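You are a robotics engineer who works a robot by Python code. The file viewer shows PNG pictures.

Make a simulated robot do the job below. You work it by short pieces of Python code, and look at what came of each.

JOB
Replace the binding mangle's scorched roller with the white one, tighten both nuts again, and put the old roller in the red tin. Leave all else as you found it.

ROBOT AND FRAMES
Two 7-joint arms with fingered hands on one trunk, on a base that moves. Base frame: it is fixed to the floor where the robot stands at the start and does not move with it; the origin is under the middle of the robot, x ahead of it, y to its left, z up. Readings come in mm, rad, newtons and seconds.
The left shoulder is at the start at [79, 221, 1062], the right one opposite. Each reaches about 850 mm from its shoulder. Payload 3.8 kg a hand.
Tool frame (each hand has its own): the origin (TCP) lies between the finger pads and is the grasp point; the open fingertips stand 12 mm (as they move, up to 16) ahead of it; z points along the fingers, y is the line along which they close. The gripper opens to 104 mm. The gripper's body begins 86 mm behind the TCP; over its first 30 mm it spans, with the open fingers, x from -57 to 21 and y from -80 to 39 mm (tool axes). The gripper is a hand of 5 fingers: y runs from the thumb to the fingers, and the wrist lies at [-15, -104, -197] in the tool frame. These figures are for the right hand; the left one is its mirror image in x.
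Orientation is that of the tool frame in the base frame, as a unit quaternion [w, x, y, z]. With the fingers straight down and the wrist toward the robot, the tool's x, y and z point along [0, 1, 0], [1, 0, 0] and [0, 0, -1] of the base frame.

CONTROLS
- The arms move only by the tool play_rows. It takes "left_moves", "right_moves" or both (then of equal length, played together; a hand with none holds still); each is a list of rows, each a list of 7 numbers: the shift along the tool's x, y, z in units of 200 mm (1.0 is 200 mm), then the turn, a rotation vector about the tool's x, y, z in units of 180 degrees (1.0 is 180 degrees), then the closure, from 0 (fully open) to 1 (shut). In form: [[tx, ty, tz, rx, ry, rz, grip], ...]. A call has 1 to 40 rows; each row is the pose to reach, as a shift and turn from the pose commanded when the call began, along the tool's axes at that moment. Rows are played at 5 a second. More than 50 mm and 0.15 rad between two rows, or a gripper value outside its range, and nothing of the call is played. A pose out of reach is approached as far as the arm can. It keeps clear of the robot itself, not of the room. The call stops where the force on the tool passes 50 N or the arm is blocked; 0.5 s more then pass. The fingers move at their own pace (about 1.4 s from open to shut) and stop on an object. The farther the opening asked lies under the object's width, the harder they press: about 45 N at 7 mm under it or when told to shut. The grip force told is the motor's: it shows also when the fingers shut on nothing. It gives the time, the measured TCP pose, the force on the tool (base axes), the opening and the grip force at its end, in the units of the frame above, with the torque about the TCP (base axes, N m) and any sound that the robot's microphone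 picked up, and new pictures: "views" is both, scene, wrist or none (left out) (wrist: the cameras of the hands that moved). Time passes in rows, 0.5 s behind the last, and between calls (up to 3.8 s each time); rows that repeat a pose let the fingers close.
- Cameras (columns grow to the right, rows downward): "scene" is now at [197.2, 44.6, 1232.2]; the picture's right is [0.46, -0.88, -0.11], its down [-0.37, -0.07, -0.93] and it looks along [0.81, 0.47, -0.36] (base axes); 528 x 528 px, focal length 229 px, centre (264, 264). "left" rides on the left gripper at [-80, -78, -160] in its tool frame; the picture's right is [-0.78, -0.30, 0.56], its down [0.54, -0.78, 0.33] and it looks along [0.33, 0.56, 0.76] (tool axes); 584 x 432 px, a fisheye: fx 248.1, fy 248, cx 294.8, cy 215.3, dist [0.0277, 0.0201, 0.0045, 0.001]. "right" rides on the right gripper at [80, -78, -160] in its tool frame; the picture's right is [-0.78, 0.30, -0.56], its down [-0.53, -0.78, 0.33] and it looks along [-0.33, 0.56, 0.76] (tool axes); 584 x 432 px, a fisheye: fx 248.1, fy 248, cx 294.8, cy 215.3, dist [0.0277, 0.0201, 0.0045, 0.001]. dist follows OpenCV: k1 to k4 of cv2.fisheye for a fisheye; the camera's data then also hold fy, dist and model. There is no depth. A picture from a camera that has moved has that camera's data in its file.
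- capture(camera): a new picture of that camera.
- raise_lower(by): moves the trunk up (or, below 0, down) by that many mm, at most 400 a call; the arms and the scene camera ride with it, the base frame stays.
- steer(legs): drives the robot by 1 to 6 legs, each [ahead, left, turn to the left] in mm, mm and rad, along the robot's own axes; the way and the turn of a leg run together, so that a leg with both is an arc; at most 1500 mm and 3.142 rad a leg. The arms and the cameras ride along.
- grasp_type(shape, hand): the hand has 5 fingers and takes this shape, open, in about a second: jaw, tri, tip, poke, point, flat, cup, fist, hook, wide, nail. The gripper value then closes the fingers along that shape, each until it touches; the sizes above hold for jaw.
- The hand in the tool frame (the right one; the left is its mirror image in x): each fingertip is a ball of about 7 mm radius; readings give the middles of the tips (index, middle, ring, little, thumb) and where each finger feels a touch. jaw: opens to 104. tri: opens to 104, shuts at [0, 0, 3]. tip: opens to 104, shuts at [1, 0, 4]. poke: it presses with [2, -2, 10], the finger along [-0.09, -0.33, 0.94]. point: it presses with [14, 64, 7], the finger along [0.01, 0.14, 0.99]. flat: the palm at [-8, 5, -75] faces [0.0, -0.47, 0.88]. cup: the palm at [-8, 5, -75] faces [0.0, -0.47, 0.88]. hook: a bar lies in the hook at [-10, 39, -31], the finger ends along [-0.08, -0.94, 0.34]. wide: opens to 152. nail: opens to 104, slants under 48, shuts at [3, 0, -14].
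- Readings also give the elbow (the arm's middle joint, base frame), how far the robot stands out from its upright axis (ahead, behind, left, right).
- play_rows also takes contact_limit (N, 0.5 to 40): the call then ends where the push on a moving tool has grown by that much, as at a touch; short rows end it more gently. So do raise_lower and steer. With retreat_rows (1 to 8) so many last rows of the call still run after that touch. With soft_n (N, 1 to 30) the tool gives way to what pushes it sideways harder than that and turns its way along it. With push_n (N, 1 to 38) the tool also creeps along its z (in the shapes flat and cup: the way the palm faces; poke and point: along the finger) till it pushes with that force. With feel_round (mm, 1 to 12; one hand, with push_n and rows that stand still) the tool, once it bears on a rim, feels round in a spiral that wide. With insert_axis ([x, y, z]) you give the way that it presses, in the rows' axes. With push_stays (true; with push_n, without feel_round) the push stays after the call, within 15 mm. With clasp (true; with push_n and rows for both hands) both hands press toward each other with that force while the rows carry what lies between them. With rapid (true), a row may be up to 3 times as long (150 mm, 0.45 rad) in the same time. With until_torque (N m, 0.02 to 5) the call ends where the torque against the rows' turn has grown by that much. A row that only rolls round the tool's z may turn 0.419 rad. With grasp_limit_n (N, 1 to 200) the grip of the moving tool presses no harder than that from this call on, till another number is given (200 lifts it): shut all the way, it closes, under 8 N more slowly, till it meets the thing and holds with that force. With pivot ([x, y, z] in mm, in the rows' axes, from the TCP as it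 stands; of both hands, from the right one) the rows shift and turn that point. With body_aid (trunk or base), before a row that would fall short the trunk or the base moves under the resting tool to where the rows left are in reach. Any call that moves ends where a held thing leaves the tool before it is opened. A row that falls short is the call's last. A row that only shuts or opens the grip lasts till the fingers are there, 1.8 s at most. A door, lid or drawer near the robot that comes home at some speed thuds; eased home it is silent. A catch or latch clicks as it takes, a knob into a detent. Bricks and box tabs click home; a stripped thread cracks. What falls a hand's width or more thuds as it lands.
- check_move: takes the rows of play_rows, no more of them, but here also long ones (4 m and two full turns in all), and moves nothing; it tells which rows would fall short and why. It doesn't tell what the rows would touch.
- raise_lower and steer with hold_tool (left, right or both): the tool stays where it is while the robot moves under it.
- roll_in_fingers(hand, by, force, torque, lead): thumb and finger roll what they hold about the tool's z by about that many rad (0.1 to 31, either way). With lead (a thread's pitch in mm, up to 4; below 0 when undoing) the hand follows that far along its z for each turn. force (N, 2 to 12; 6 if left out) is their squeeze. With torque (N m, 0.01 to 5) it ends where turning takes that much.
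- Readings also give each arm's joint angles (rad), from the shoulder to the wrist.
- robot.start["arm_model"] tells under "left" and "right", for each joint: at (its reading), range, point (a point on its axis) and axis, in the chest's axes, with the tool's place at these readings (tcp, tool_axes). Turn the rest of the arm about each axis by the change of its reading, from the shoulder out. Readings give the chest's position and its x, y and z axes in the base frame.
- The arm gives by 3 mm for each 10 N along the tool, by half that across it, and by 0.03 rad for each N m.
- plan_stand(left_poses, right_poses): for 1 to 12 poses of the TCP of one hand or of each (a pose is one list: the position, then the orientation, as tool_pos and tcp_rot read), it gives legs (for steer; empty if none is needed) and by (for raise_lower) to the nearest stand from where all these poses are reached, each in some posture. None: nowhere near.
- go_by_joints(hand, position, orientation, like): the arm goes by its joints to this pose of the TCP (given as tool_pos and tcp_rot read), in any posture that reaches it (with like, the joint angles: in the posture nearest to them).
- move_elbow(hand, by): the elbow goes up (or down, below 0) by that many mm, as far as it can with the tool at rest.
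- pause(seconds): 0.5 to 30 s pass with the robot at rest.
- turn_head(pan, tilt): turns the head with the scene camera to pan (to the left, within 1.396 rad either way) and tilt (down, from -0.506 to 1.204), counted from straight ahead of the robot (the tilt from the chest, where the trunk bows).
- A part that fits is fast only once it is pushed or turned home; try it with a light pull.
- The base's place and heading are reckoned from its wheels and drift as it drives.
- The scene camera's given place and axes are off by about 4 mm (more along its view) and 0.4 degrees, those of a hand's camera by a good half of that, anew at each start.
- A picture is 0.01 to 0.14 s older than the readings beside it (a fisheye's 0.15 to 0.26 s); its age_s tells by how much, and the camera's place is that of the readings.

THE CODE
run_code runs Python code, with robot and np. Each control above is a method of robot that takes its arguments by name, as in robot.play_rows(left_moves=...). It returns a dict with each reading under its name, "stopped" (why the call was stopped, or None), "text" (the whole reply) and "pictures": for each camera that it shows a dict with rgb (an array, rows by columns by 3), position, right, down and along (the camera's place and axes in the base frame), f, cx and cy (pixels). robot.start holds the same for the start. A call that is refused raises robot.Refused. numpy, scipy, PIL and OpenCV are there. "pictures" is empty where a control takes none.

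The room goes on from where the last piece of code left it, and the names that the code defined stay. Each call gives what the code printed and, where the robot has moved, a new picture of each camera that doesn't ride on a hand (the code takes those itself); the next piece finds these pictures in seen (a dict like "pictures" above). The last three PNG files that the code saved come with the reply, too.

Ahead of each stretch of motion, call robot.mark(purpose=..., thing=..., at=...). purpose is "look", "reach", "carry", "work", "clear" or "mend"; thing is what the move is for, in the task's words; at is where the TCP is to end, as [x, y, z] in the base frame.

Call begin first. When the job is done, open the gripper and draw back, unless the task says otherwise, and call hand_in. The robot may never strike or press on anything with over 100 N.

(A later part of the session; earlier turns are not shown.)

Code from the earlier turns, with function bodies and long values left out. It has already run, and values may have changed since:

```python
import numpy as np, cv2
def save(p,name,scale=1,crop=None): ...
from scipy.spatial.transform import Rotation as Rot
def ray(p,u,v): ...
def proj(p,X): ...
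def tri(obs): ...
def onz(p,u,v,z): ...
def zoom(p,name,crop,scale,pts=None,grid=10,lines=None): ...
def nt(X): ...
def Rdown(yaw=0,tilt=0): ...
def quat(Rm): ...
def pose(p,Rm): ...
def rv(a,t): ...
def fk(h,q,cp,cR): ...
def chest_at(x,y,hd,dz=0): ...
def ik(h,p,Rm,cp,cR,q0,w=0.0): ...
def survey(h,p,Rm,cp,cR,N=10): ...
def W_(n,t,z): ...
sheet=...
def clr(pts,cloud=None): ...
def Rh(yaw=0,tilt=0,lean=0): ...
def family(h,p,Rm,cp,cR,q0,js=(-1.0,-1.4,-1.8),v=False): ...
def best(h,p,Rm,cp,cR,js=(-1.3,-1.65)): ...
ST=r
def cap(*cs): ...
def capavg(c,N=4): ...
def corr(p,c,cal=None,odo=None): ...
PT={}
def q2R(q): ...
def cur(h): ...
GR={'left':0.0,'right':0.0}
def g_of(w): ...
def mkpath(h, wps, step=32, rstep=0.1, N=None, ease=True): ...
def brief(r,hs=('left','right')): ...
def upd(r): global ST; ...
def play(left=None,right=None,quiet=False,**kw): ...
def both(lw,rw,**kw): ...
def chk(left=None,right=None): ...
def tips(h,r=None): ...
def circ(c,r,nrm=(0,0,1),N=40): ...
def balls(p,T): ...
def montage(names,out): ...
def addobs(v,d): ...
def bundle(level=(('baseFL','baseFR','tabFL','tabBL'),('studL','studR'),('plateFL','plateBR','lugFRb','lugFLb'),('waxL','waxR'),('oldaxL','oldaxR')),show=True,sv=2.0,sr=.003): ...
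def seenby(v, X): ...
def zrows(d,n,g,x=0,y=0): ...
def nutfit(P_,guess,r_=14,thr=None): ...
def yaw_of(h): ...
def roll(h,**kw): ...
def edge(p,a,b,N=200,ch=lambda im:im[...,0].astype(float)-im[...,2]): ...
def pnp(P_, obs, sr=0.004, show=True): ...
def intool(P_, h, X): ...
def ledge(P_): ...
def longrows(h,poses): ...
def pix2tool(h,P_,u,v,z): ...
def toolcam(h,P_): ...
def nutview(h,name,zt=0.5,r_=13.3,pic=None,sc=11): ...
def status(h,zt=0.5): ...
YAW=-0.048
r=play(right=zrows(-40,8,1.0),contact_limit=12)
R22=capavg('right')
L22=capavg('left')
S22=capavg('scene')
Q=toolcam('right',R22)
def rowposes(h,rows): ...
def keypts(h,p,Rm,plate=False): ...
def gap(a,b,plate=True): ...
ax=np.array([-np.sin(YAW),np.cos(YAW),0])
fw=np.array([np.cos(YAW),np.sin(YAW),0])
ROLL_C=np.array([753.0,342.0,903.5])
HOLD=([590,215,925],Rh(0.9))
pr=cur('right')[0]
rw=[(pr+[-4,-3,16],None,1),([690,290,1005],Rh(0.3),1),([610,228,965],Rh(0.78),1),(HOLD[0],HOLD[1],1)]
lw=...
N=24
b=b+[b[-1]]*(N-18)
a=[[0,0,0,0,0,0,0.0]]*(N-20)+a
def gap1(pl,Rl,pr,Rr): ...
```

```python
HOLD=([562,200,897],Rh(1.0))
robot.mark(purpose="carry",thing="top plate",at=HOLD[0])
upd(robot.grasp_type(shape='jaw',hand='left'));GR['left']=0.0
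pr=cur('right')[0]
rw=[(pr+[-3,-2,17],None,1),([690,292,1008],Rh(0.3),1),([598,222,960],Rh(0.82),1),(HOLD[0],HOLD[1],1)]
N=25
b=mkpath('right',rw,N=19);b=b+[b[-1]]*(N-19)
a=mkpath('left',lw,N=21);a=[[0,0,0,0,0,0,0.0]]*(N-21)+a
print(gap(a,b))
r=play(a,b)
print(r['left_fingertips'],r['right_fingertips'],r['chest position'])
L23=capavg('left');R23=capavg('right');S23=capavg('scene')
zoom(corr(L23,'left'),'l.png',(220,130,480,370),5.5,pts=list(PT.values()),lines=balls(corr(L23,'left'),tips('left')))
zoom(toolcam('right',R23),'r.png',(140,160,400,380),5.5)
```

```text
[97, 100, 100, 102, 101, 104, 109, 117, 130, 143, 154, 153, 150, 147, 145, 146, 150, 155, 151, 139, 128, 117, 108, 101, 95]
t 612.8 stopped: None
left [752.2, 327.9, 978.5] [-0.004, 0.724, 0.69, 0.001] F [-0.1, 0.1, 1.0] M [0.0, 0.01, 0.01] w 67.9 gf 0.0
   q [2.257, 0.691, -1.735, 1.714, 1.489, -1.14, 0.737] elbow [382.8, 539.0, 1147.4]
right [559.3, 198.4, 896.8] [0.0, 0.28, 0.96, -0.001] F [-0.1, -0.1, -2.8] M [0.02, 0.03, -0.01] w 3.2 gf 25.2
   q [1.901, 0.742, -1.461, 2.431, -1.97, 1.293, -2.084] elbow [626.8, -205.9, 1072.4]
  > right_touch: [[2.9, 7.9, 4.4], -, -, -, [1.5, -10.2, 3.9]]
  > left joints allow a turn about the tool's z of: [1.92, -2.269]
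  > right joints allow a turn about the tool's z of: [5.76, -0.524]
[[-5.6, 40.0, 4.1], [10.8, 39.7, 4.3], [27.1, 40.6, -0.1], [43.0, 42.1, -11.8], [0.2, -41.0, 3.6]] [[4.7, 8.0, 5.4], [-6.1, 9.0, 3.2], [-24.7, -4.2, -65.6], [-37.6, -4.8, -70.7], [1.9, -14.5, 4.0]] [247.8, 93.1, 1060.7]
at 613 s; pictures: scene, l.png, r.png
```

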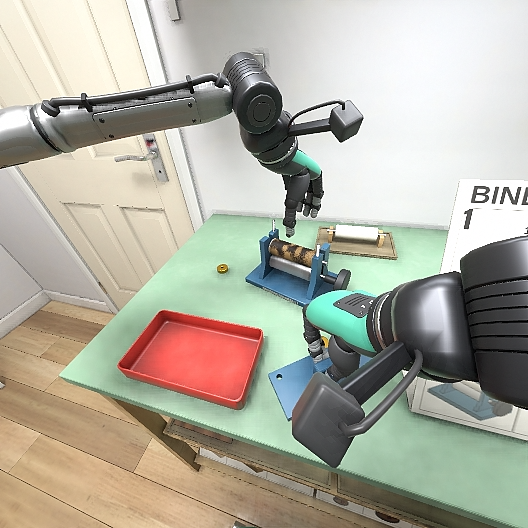

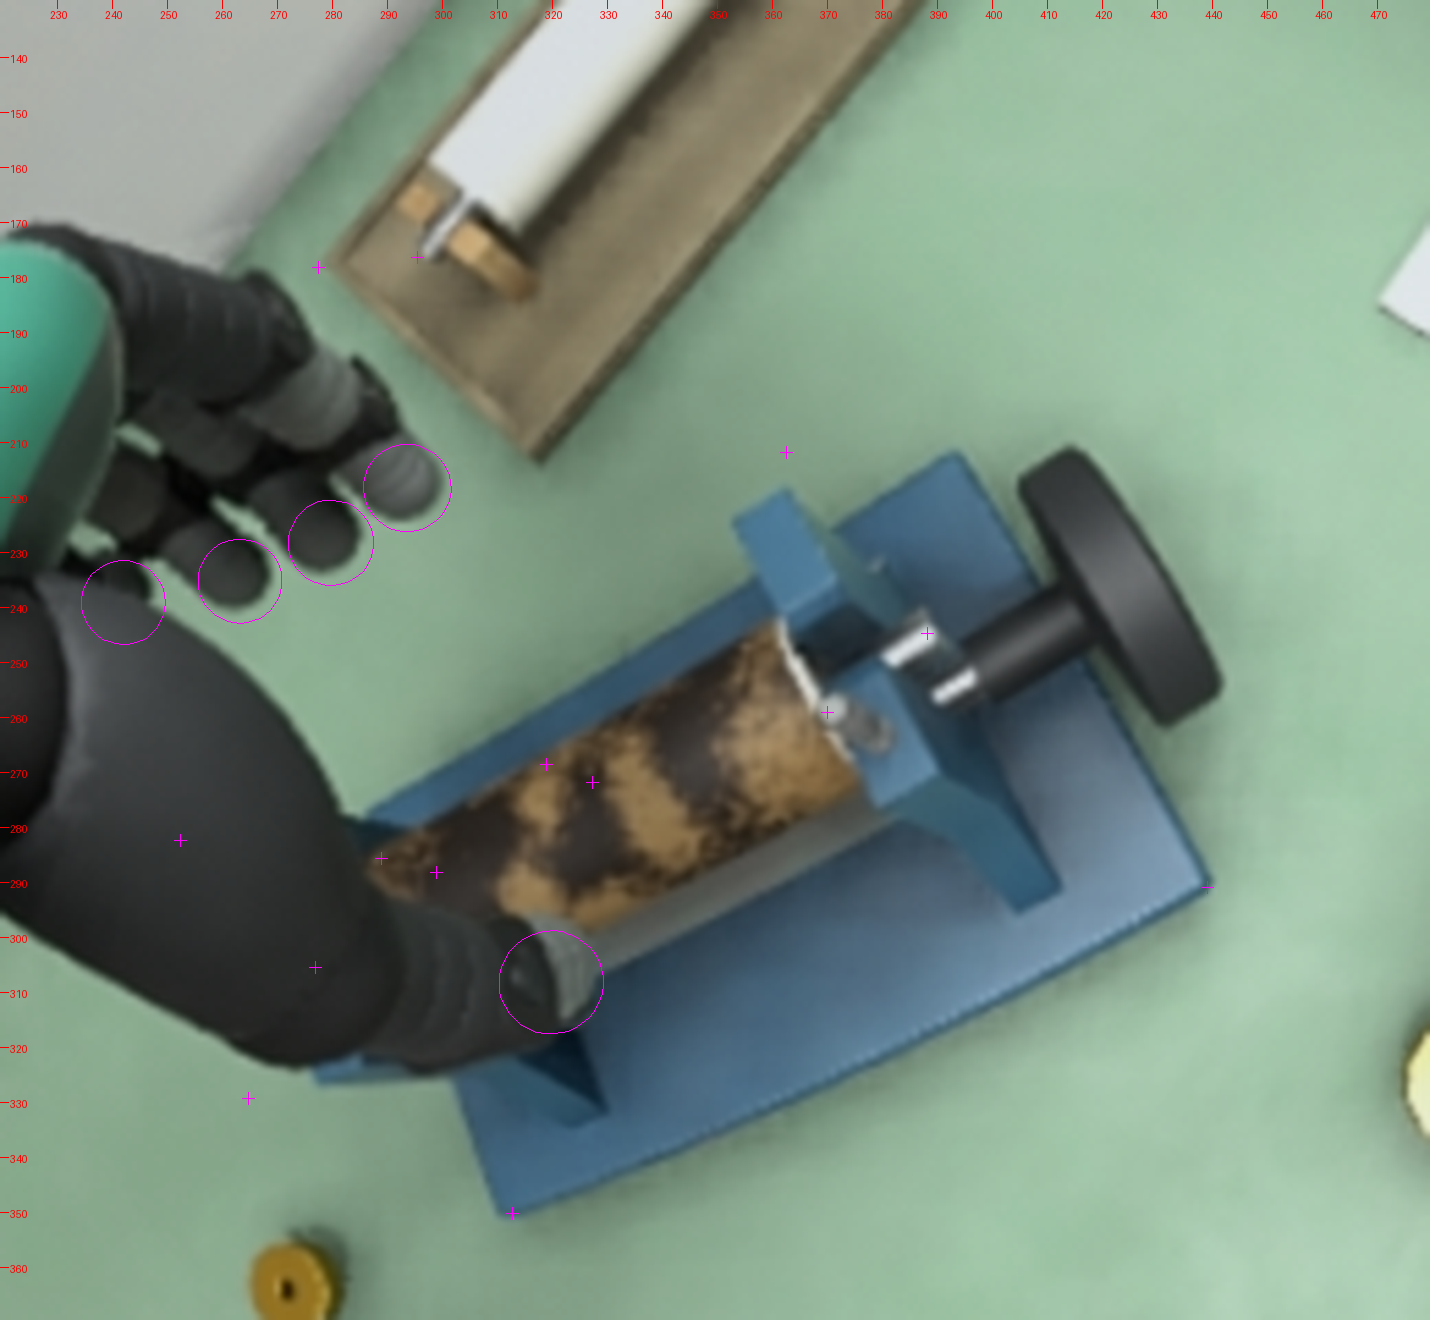

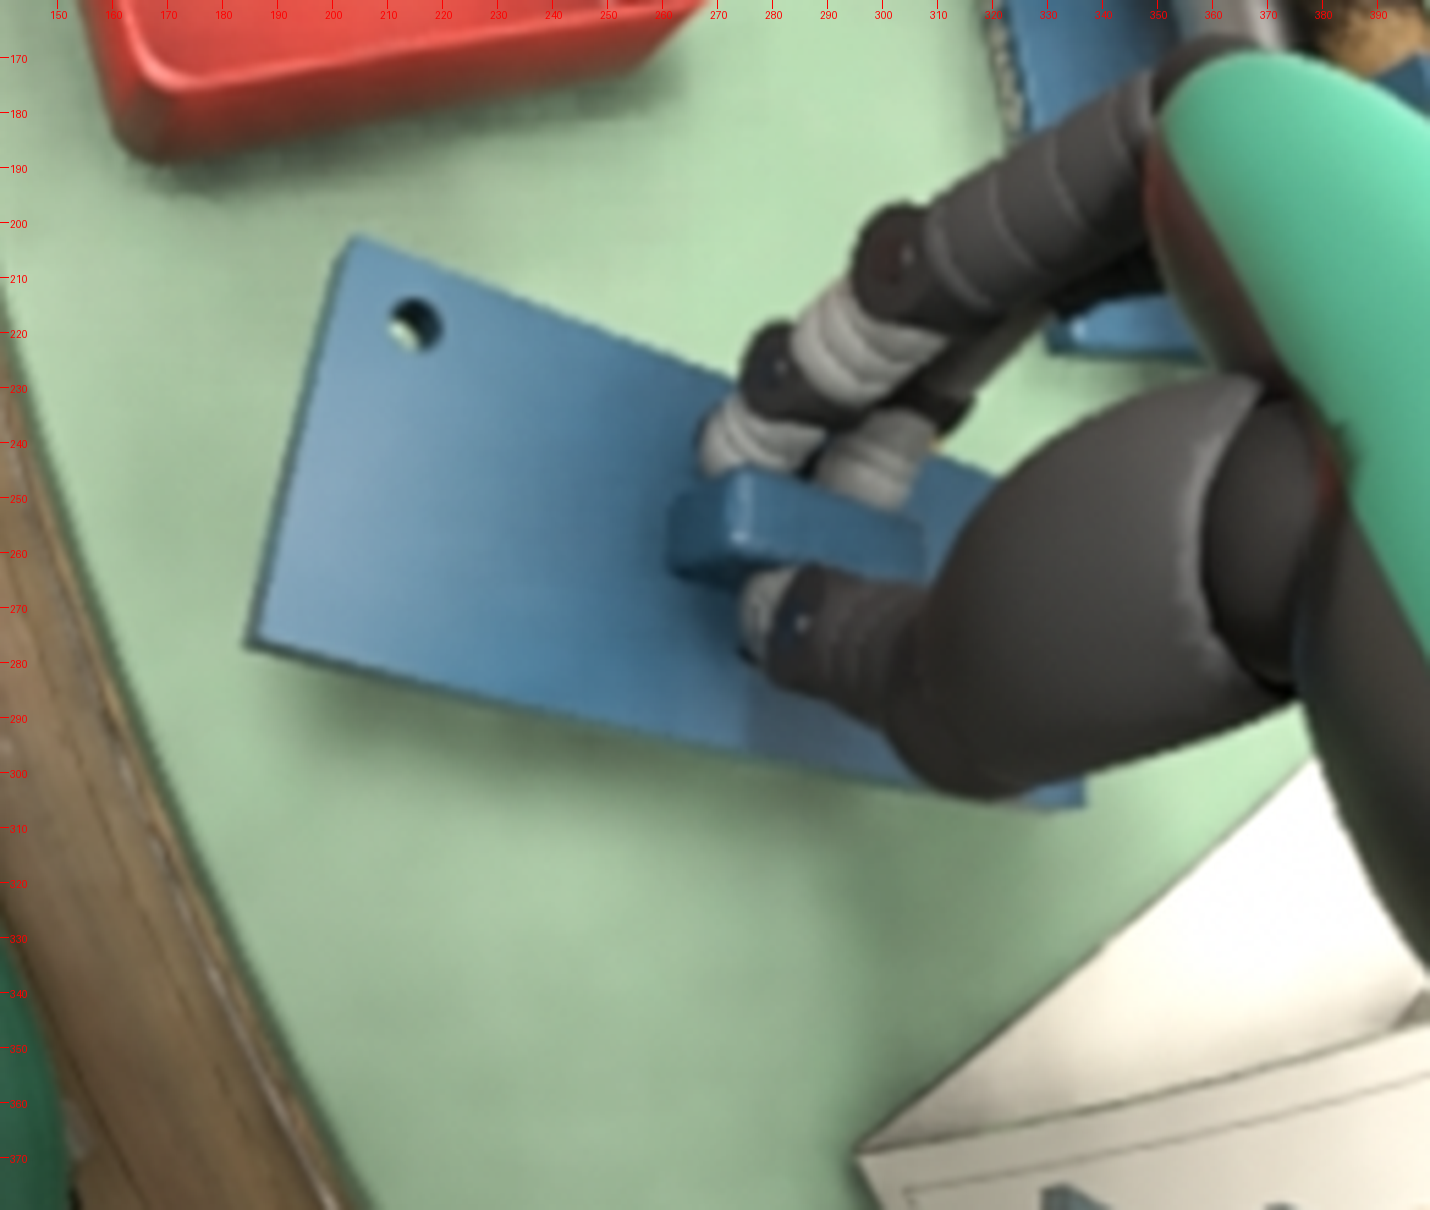

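```python
L23c=corr(L23,'left')
T=pnp(L23c,dict(studR=(370.3,258.3),baseFR=(439.7,290),baseFL=(311,350.7),oldaxR=(388.5,245.3),waxL=(297,175.7),boardBL=(279,177.5)))
C0=(PT['studL']+PT['studR'])/2
RC=np.array([C0[0],C0[1],901.8])
print(T(RC).round(1),intool(L23c,'left',T(RC)).round(1),intool(L23c,'left',T(PT['studR'])).round(1),intool(L23c,'left',T(PT['studL'])).round(1))
def M_(a,f,z): return np.array([C0[0],C0[1],0])+a*ax+f*fw+[0,0,z]
def box(a0,a1,f0,f1,z): return [M_(a0,f0,z),M_(a1,f0,z),M_(a1,f1,z),M_(a0,f1,z),M_(a0,f0,z)]
def cyl(c,d,r_,l0,l1): 
    return [circ(c+d*l,r_,d) for l in np.linspace(l0,l1,4)]
def mangle_lines(T):
    Ls=cyl(RC,ax,17,-52,52)+cyl(RC,ax,4,-73,-54)+[box(s*54,s*66,f*6,f*26,929) for s in (1,-1) for f in (1,-1)]+[box(-94,94,-58,58,830)]
    return [[T(x) for x in L_] for L_ in Ls]
zoom(L23c,'l.png',(270,200,450,360),8,lines=mangle_lines(T))
```

```text
shift [ 0.5 -0.7  0.8] rot [ 0.0018  0.0058 -0.0069] res 1.36
[753.2 342.6 902.6] [13.6 -1.5 77.3] [-46.1 -20.7  27.8] [73.7 17.8 28.2]
at 613 s; pictures: l.png
```

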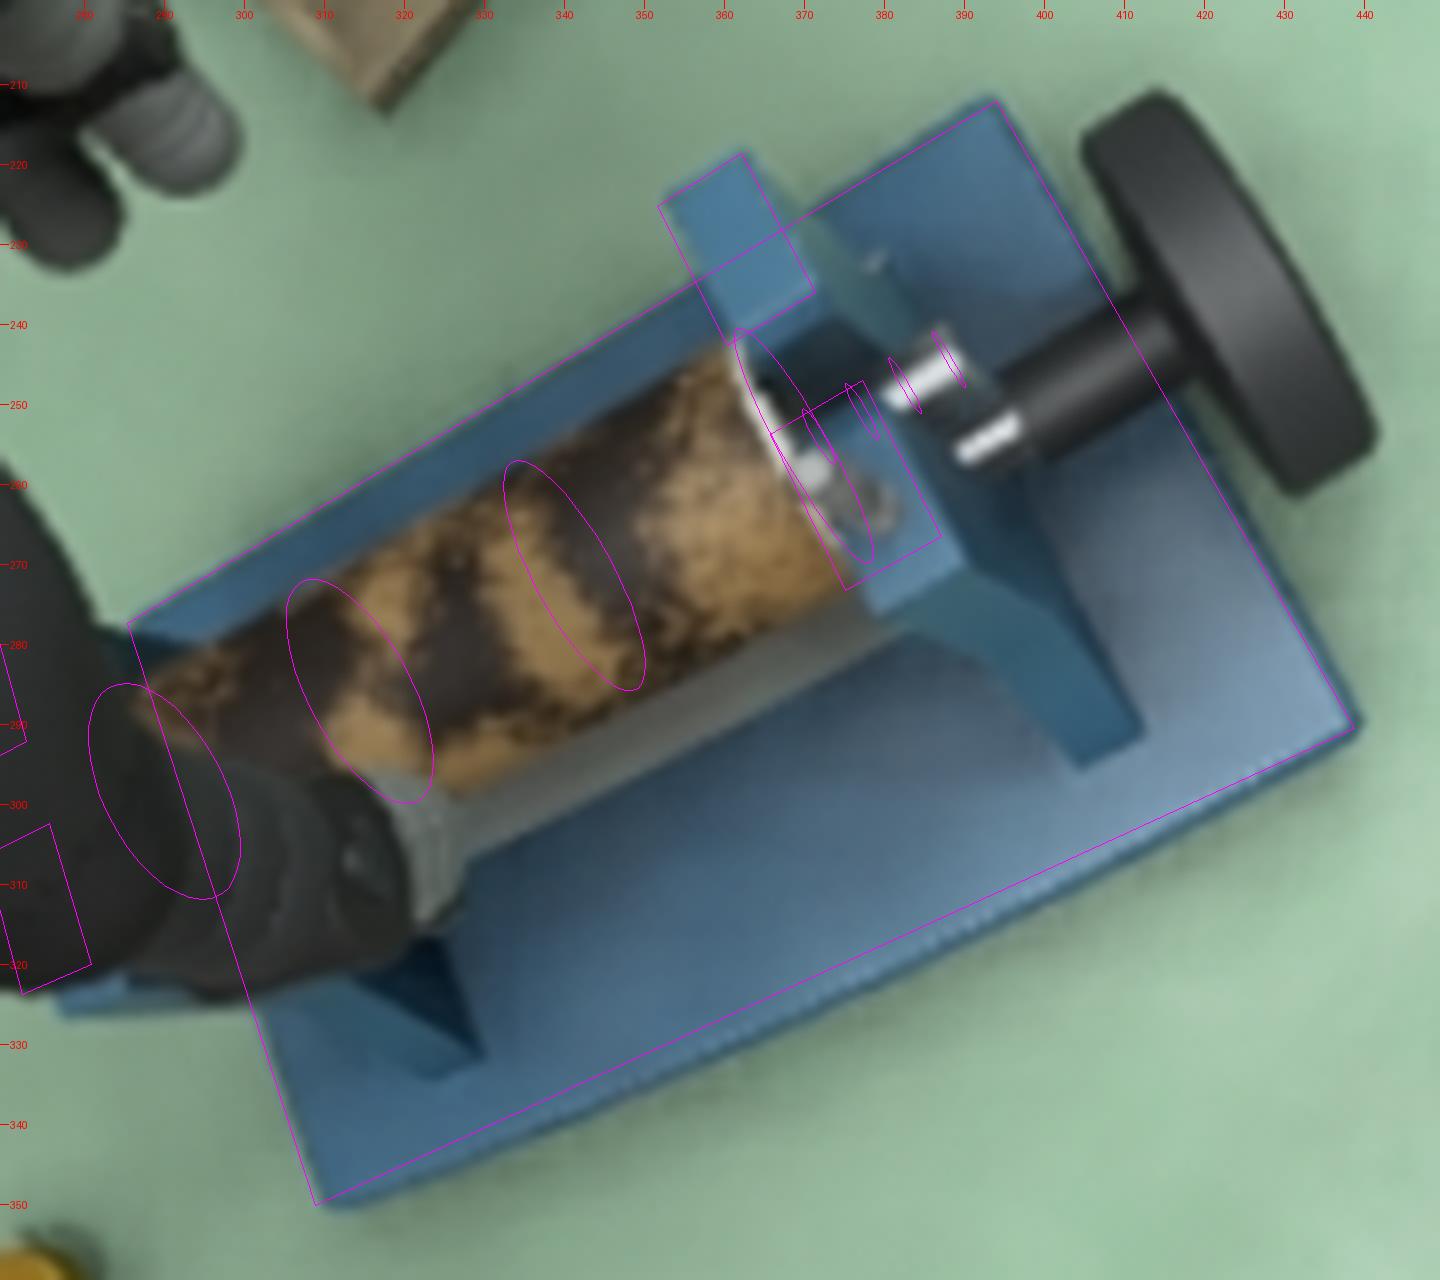

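```python
robot.mark(purpose="reach",thing="scorched roller",at=[752,330,902])
p,Rm=cur('left')
rows=mkpath('left',[(p+Rm@np.array([0.8,-2,35.0]),None,g_of(60)),(p+Rm@np.array([0.8,-2,60.0]),None,g_of(56))],step=22)
r=play(left=rows,quiet=True)
r=play(left=zrows(16.5,4,g_of(56)),contact_limit=4)
if not r['stopped']:
    r=play(left=[[0,0,0,0,0,0,1.0]]*2,grasp_limit_n=14)
print(r['left_fingertips'],r['right_fingertips'],r['right_gripper_force'])
L24=capavg('left');OLD=cur('left');qOLD=ST['left_joint angles']
Q=toolcam('left',L24)
zoom(Q,'l.png',(220,130,480,370),5.5,lines=balls(Q,[np.array(t) for t in ST['left_fingertips']]))
```

```text
t 615.5 stopped: None
left [751.1, 330.3, 901.2] [-0.003, 0.724, 0.69, 0.0] F [-0.3, 0.1, 0.2] M [-0.02, 0.0, 0.02] w 56.6 gf 0.0
   q [2.159, 0.723, -1.817, 1.796, 1.337, -1.023, 0.834] elbow [384.7, 548.0, 1118.3]
  > right_touch: [[10.7, 5.5, 4.6], [-14.0, 3.6, 1.8], -, -, [0.7, -9.1, 4.1]]
  > left joints allow a turn about the tool's z of: [2.269, -2.443]
t 617.2 stopped: None
left [751.4, 330.4, 900.9] [-0.004, 0.725, 0.689, 0.001] F [1.5, 0.3, 0.2] M [-0.03, -0.04, -0.09] w 28.9 gf 14.0
   q [2.159, 0.723, -1.817, 1.796, 1.337, -1.021, 0.833] elbow [384.7, 548.0, 1118.3]
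  > left_mean force: [0.61, -0.13, 0.15]
  > left_touch: [[-6.3, 16.5, 2.4], [11.0, 17.2, 3.5], [26.8, 17.2, -0.8], -, [0.0, -18.4, 2.1]]
  > right_mean force: [-0.08, -0.04, -2.42]
  > right_touch: [[9.0, 1.6, 4.1], [-5.6, 5.9, 3.3], -, -, [-0.8, -9.7, 3.3]]
  > left joints allow a turn about the tool's z of: [2.269, -2.443]
[[-5.9, 21.5, 3.6], [11.0, 22.0, 3.9], [27.0, 21.7, -0.2], [42.7, 19.0, -11.9], [-1.6, -24.4, 2.7]] [[10.9, 5.9, 3.9], [-5.1, 10.8, 3.3], [-24.7, -4.2, -65.6], [-37.6, -4.8, -70.7], [-3.6, -13.9, 3.2]] 24.8
at 617 s; pictures: scene, l.png
```

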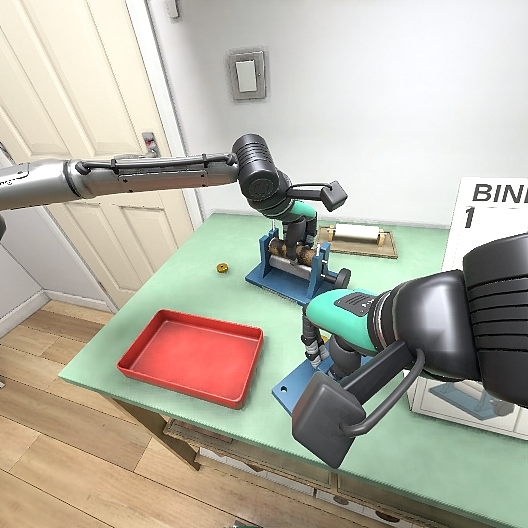

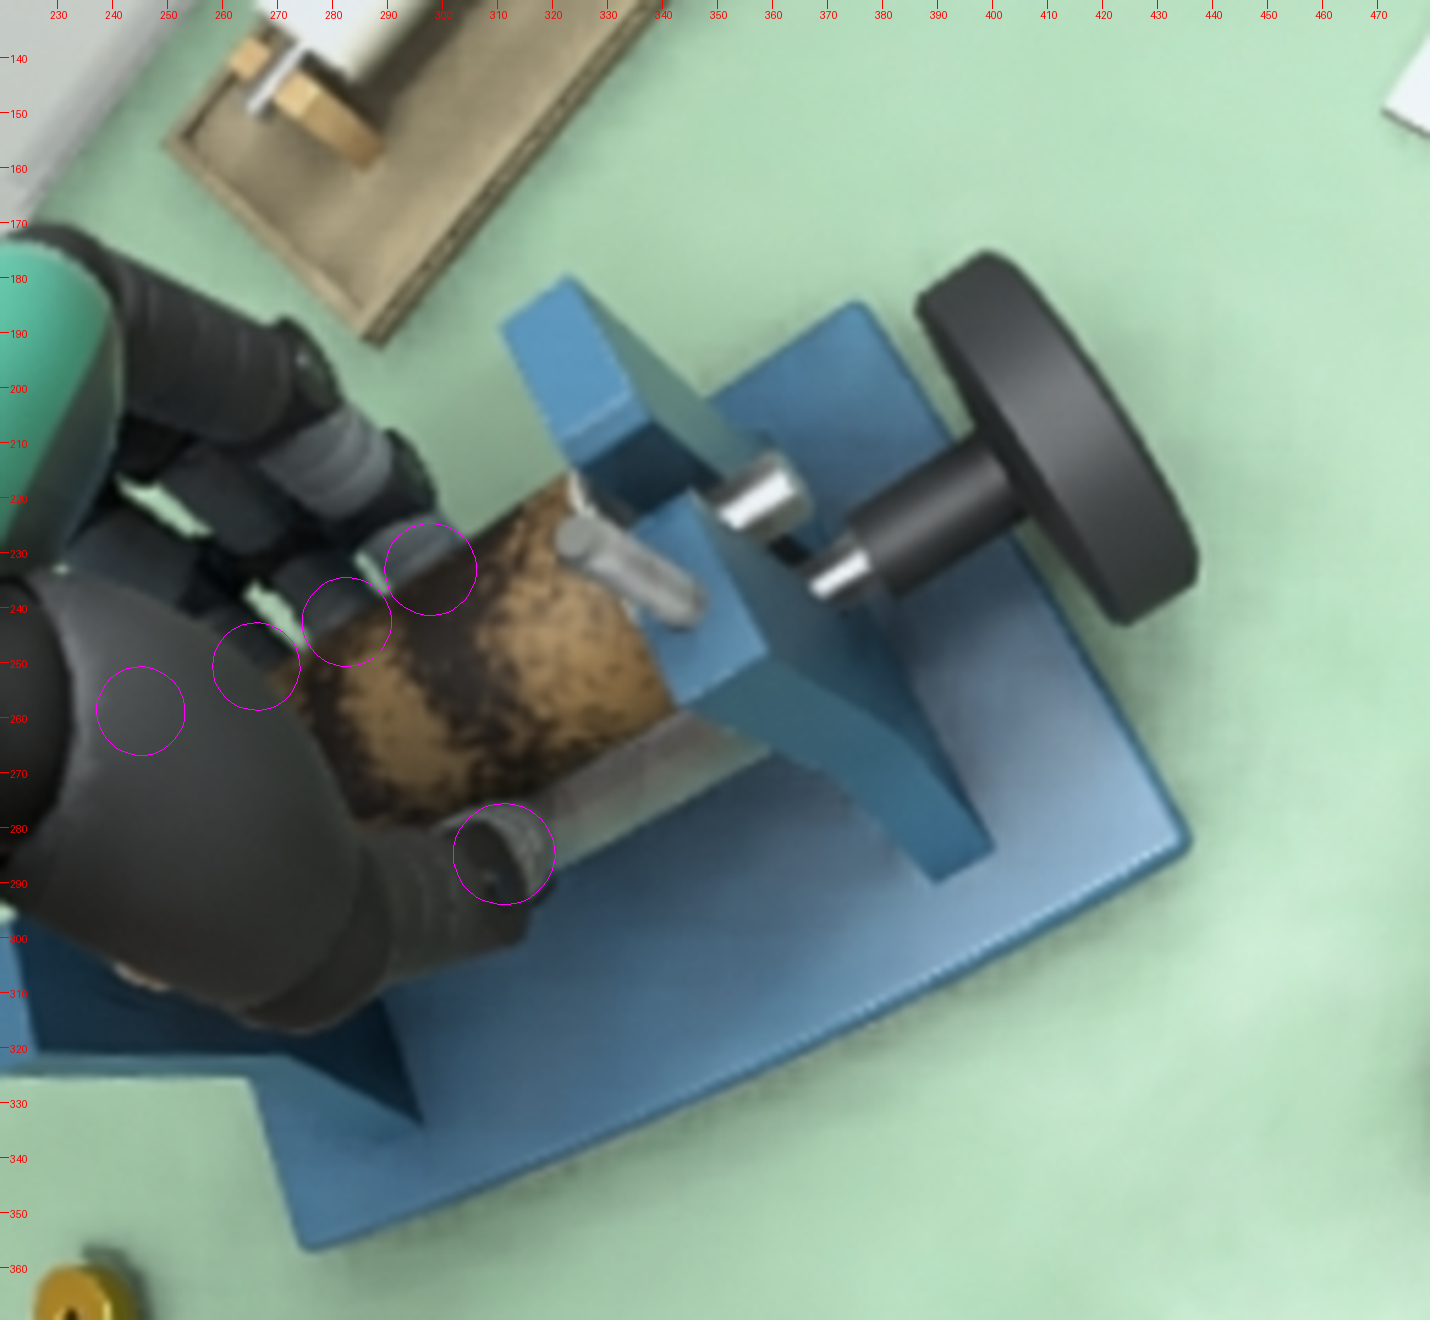

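```python
ims=[]
for i in range(3):
    r=robot.capture(camera='right');Pp=r['pictures']['right'];print(r['text'],Pp['age_s'])
    zoom(Pp,f't{i}.png',(170,170,360,340),3);ims.append(f't{i}.png')
montage(ims,'m1.png')
for n in ims:
    import os;os.remove(n)
R24=Pp
zoom(R24,'r.png',(240,210,340,300),12)
```

```text
taken 0.243
taken 0.243
taken 0.243
at 617 s; pictures: m1.png, r.png
```

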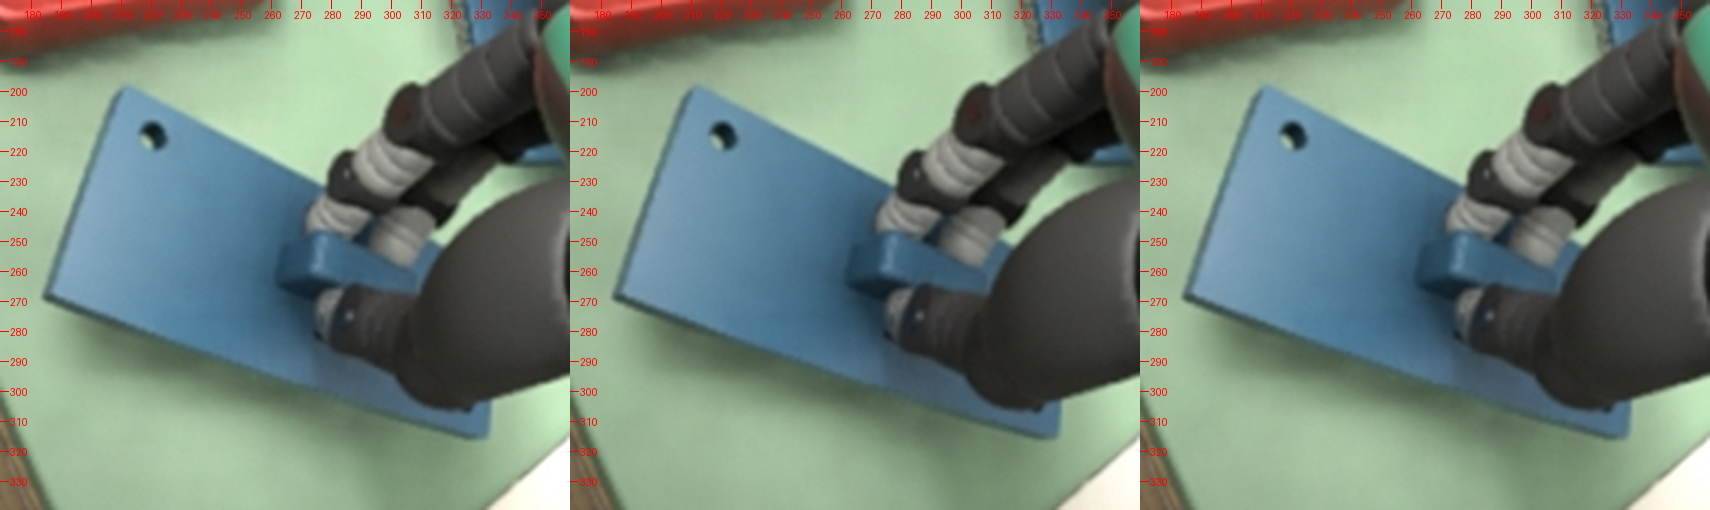

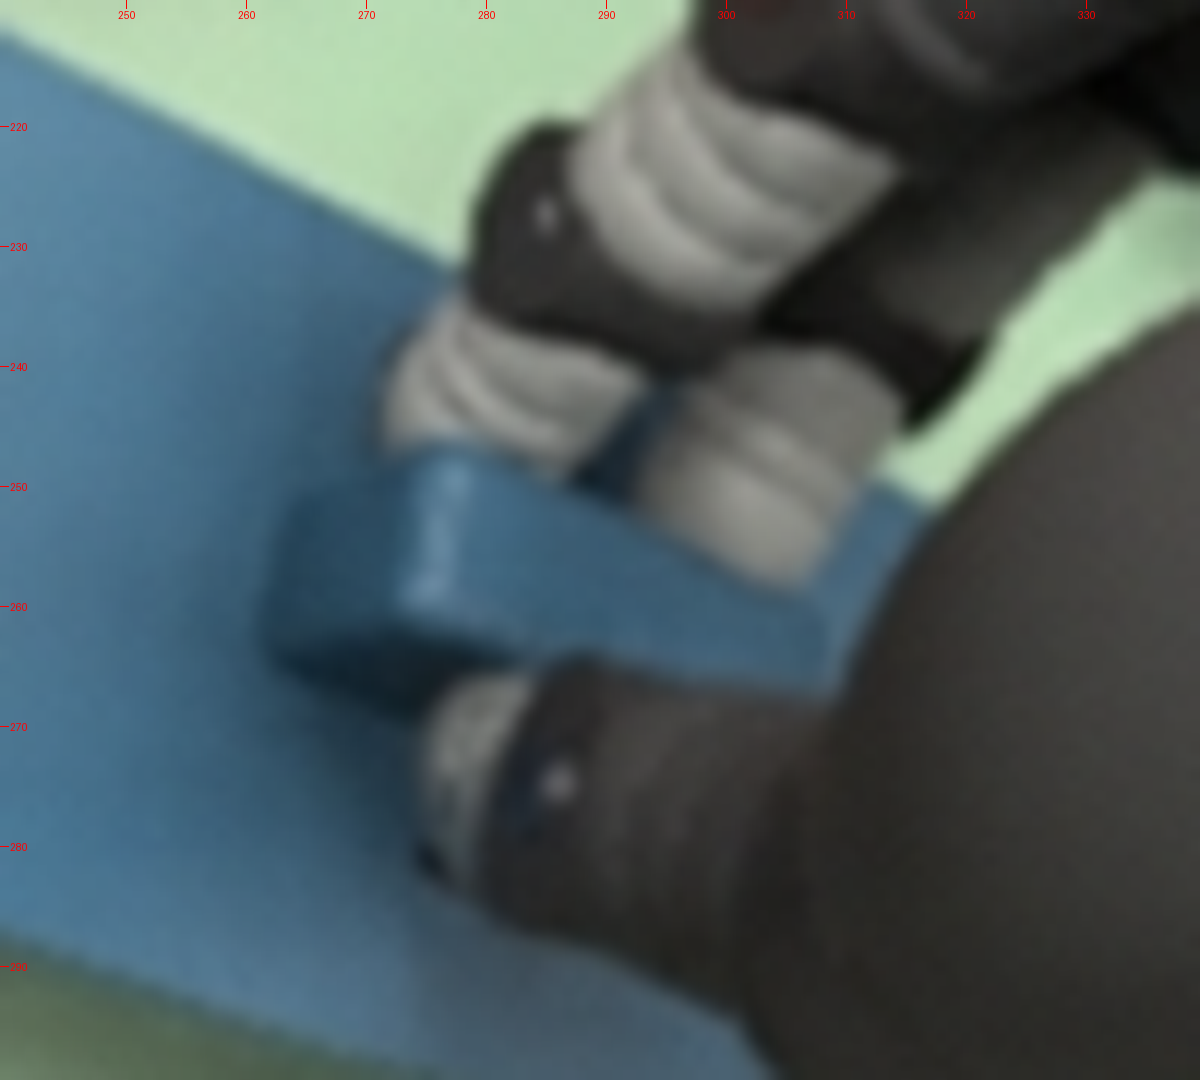

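```python
robot.mark(purpose="carry",thing="scorched roller",at=[751,330,972])
a=zrows(-42,8,1.0);b=[[0,0,0,0,0,0,1.0]]*len(a)
r=play(a,b,grasp_limit_n=12,contact_limit=12)
print(r['left_fingertips'],r['right_fingertips'])
L25=capavg('left');R25=capavg('right',1)
Q=toolcam('left',L25)
zoom(Q,'l.png',(220,130,480,370),5.5,lines=balls(Q,[np.array(t) for t in ST['left_fingertips']]))
zoom(R25,'r.png',(170,170,360,340),4)
```

```text
t 619.1 stopped: stopped in row 8 (left hand): the held thing left the tool; the commanded pose is now the measured one
left [753.3, 329.2, 932.0] [-0.004, 0.724, 0.689, 0.0] F [-0.8, 0.1, -0.5] M [0.0, -0.01, 0.01] w 10.8 gf 0.1
   q [2.196, 0.712, -1.784, 1.768, 1.4, -1.066, 0.794] elbow [385.6, 543.7, 1130.5]
right [559.7, 198.6, 896.6] [0.0, 0.28, 0.96, -0.001] F [0.0, -0.1, -3.4] M [-0.01, 0.01, 0.01] w 4.1 gf 11.9
   q [1.899, 0.742, -1.463, 2.431, -1.972, 1.292, -2.084] elbow [625.6, -202.9, 1068.2]
  > right_touch: [[8.1, 4.0, 5.0], [-8.0, 3.2, 2.7], -, -, [2.4, -10.0, 3.3]]
  > left joints allow a turn about the tool's z of: [2.094, -2.443]
  > right joints allow a turn about the tool's z of: [3.142, -0.524]
  > stopped in row 8 (left hand): the held thing left the tool; the commanded pose is now the measured one
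[[-6.3, 11.5, 3.9], [11.1, 12.2, 3.1], [26.7, 14.2, -0.4], [43.0, 10.3, -12.1], [0.4, -12.2, 2.7]] [[7.7, 7.6, 5.8], [-9.0, 8.0, 1.9], [-24.7, -4.2, -65.6], [-37.6, -4.8, -70.7], [2.8, -15.5, 3.9]]
at 619 s; pictures: scene, l.png, r.png
```

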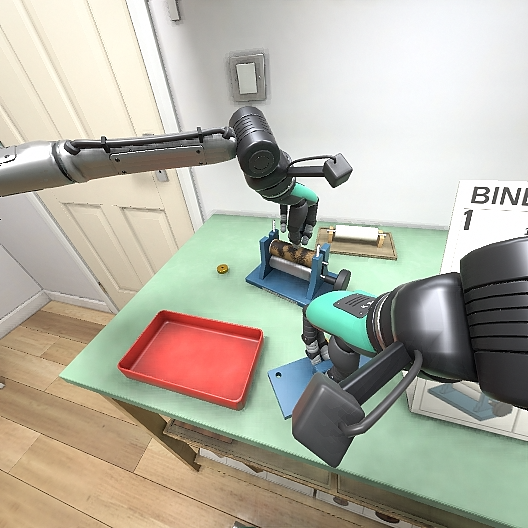

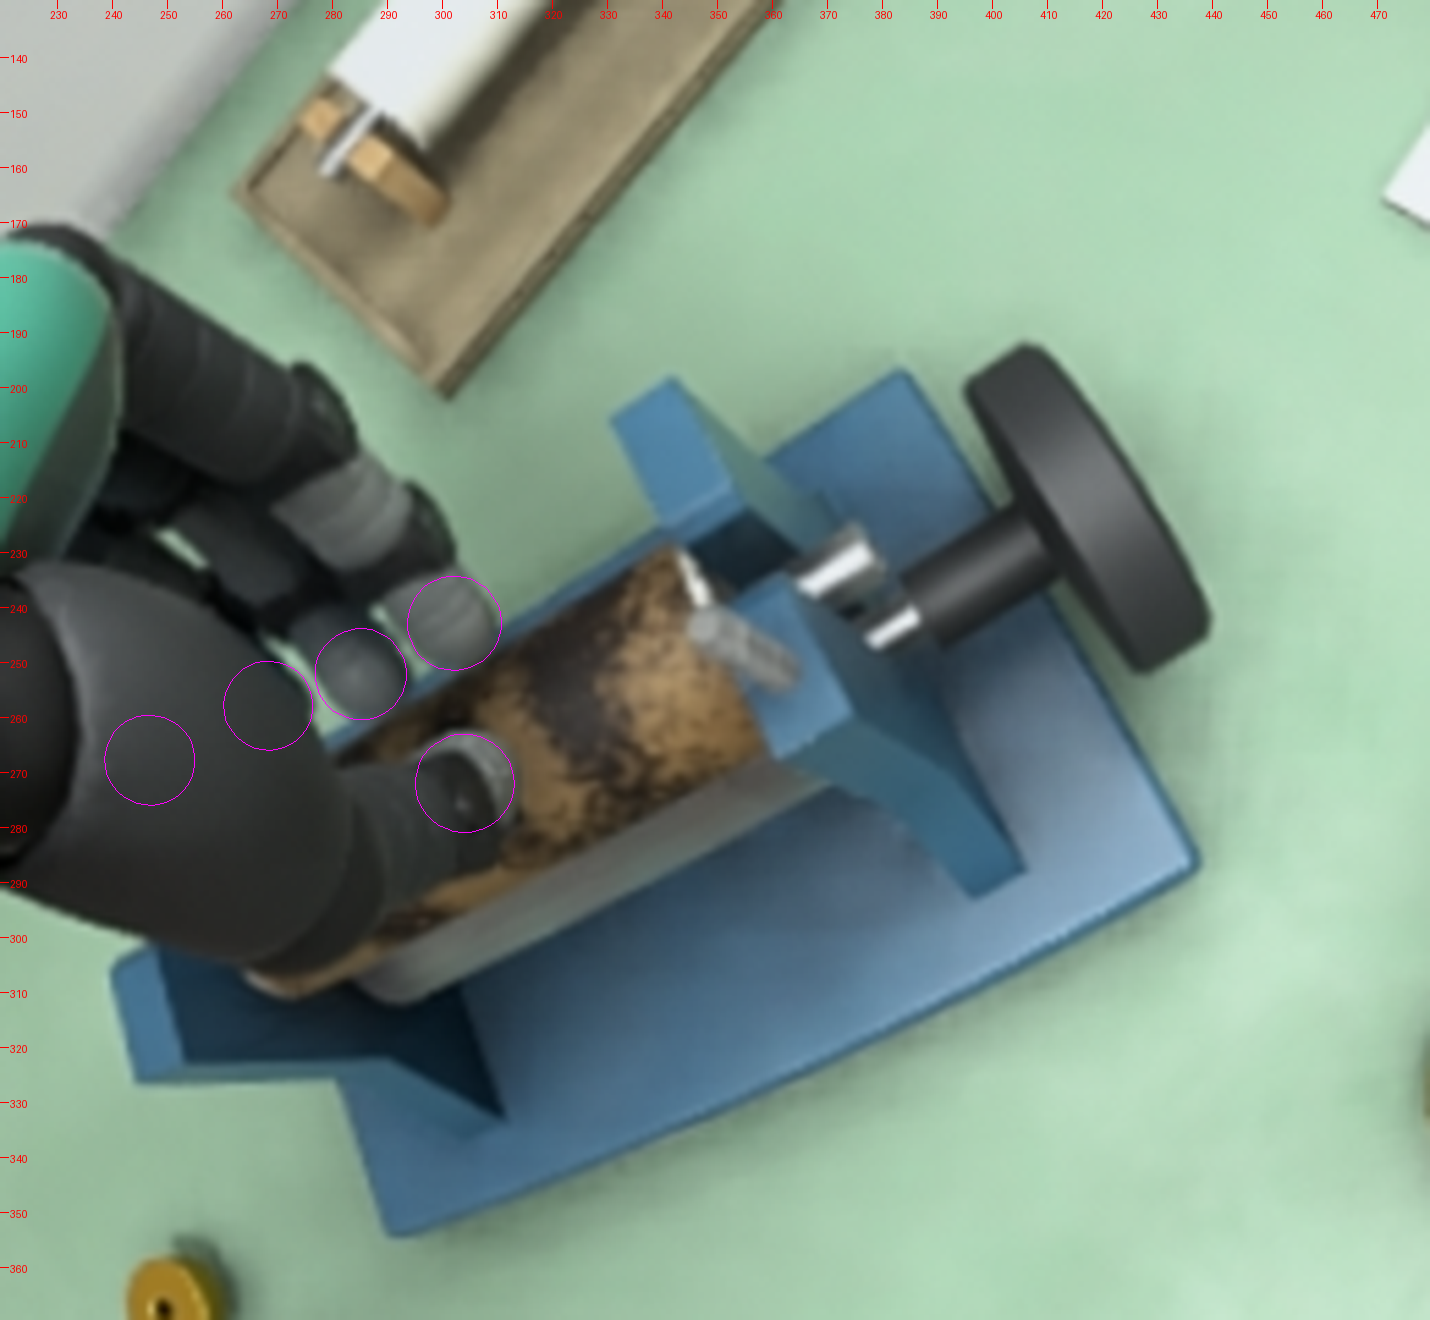

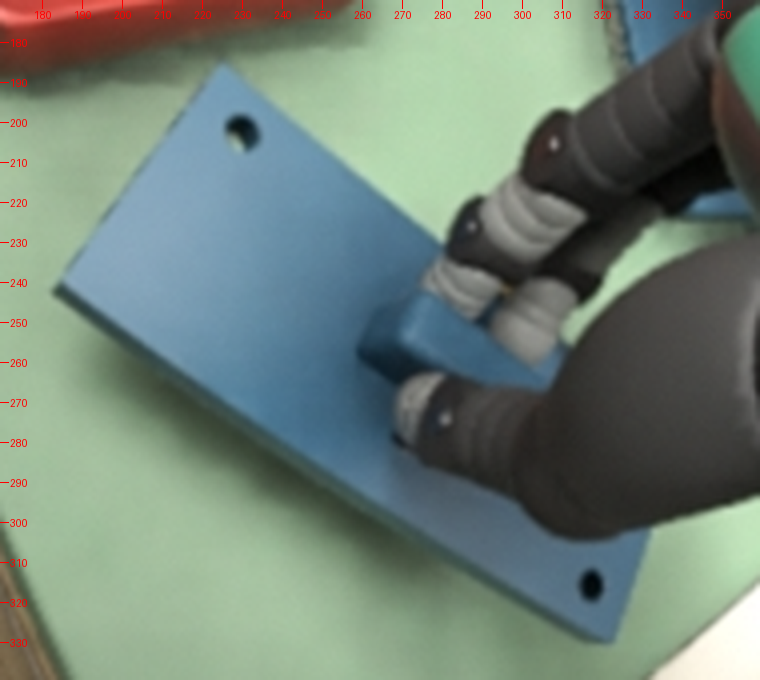

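```python
robot.mark(purpose="mend",thing="scorched roller",at=[751,331,897])
g=g_of(56)
r=play(left=[[0,0,-1/200,0,0,0,0.7],[0,0,-1/200,0,0,0,g]],quiet=True)
r=play(left=mkpath('left',[([751.2,331.5,912],OLD[1],g),([751.0,331.5,897.5],OLD[1],g)],step=12),contact_limit=5)
if not r['stopped']:
    r=play(left=[[0,0,0,0,0,0,1.0]]*3,grasp_limit_n=25)
    print(r['left_fingertips'])
    L26=capavg('left',2);OLD=cur('left')
    robot.mark(purpose="carry",thing="scorched roller",at=[751,331,910])
    r=play(left=zrows(-12,4,1.0)+[[0,0,-12/200,0,0,0,1.0]],contact_limit=15)
print(r['left_fingertips'],r['right_fingertips'])
L27=capavg('left',2);R27=capavg('right',1)
Q=toolcam('left',L27)
zoom(Q,'l.png',(220,130,480,370),5.5,lines=balls(Q,[np.array(t) for t in ST['left_fingertips']]))
zoom(R27,'r.png',(170,170,360,340),4)
```

```text
t 623.1 stopped: None
left [749.6, 330.9, 898.7] [-0.004, 0.724, 0.689, 0.0] F [0.2, -0.4, 0.3] M [0.0, -0.03, 0.01] w 55.6 gf 0.0
   q [2.14, 0.73, -1.81, 1.801, 1.321, -1.021, 0.834] elbow [384.7, 548.2, 1112.3]
  > right_touch: [[8.5, 4.0, 5.3], [-8.0, 3.6, 2.0], -, -, [2.0, -11.0, 3.0]]
  > left joints allow a turn about the tool's z of: [2.269, -2.443]
t 625.1 stopped: None
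left [750.6, 331.7, 896.9] [-0.004, 0.726, 0.687, 0.001] F [2.5, 0.1, -0.6] M [-0.01, 0.03, -0.19] w 27.1 gf 25.4
   q [2.138, 0.73, -1.808, 1.799, 1.323, -1.019, 0.827] elbow [384.7, 548.2, 1112.3]
  > left_mean force: [1.26, 0.0, 0.09]
  > left_touch: [[-5.3, 16.4, 2.5], [10.8, 16.4, 2.0], [26.5, 16.6, -1.0], [42.9, 16.3, -9.8], [0.7, -17.5, 0.8]]
  > right_mean force: [0.03, -0.01, -2.79]
  > right_touch: [[8.0, 4.2, 5.4], [-7.8, 2.3, 1.7], -, -, [1.8, -10.6, 3.7]]
  > left joints allow a turn about the tool's z of: [2.269, -2.443]
[[-6.1, 20.2, 4.3], [10.2, 21.0, 4.1], [27.3, 22.3, -0.2], [43.1, 19.7, -11.9], [-0.1, -22.7, 2.7]]
t 626.4 stopped: None
left [751.3, 331.7, 908.8] [-0.003, 0.726, 0.688, 0.0] F [1.7, -0.3, -3.7] M [-0.13, -0.02, -0.12] w 26.4 gf 24.7
   q [2.149, 0.731, -1.791, 1.792, 1.347, -1.038, 0.813] elbow [383.2, 548.5, 1116.6]
  > left_touch: [[-4.8, 16.4, 2.5], [11.2, 17.2, 2.5], [26.7, 17.2, -0.2], [42.6, 14.5, -9.8], [-0.1, -17.1, 0.8]]
  > right_touch: [[7.5, 3.9, 5.0], [-7.5, 2.7, 2.4], -, -, [1.3, -10.0, 3.8]]
  > left joints allow a turn about the tool's z of: [2.094, -2.443]
[[-6.1, 20.2, 4.3], [10.2, 21.0, 4.1], [27.3, 22.3, -0.2], [43.3, 19.2, -11.9], [-0.1, -22.7, 2.7]] [[7.7, 7.6, 5.8], [-9.0, 8.0, 1.9], [-24.7, -4.2, -65.6], [-37.6, -4.8, -70.7], [2.1, -15.6, 3.7]]
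at 626 s; pictures: scene, l.png, r.png
```

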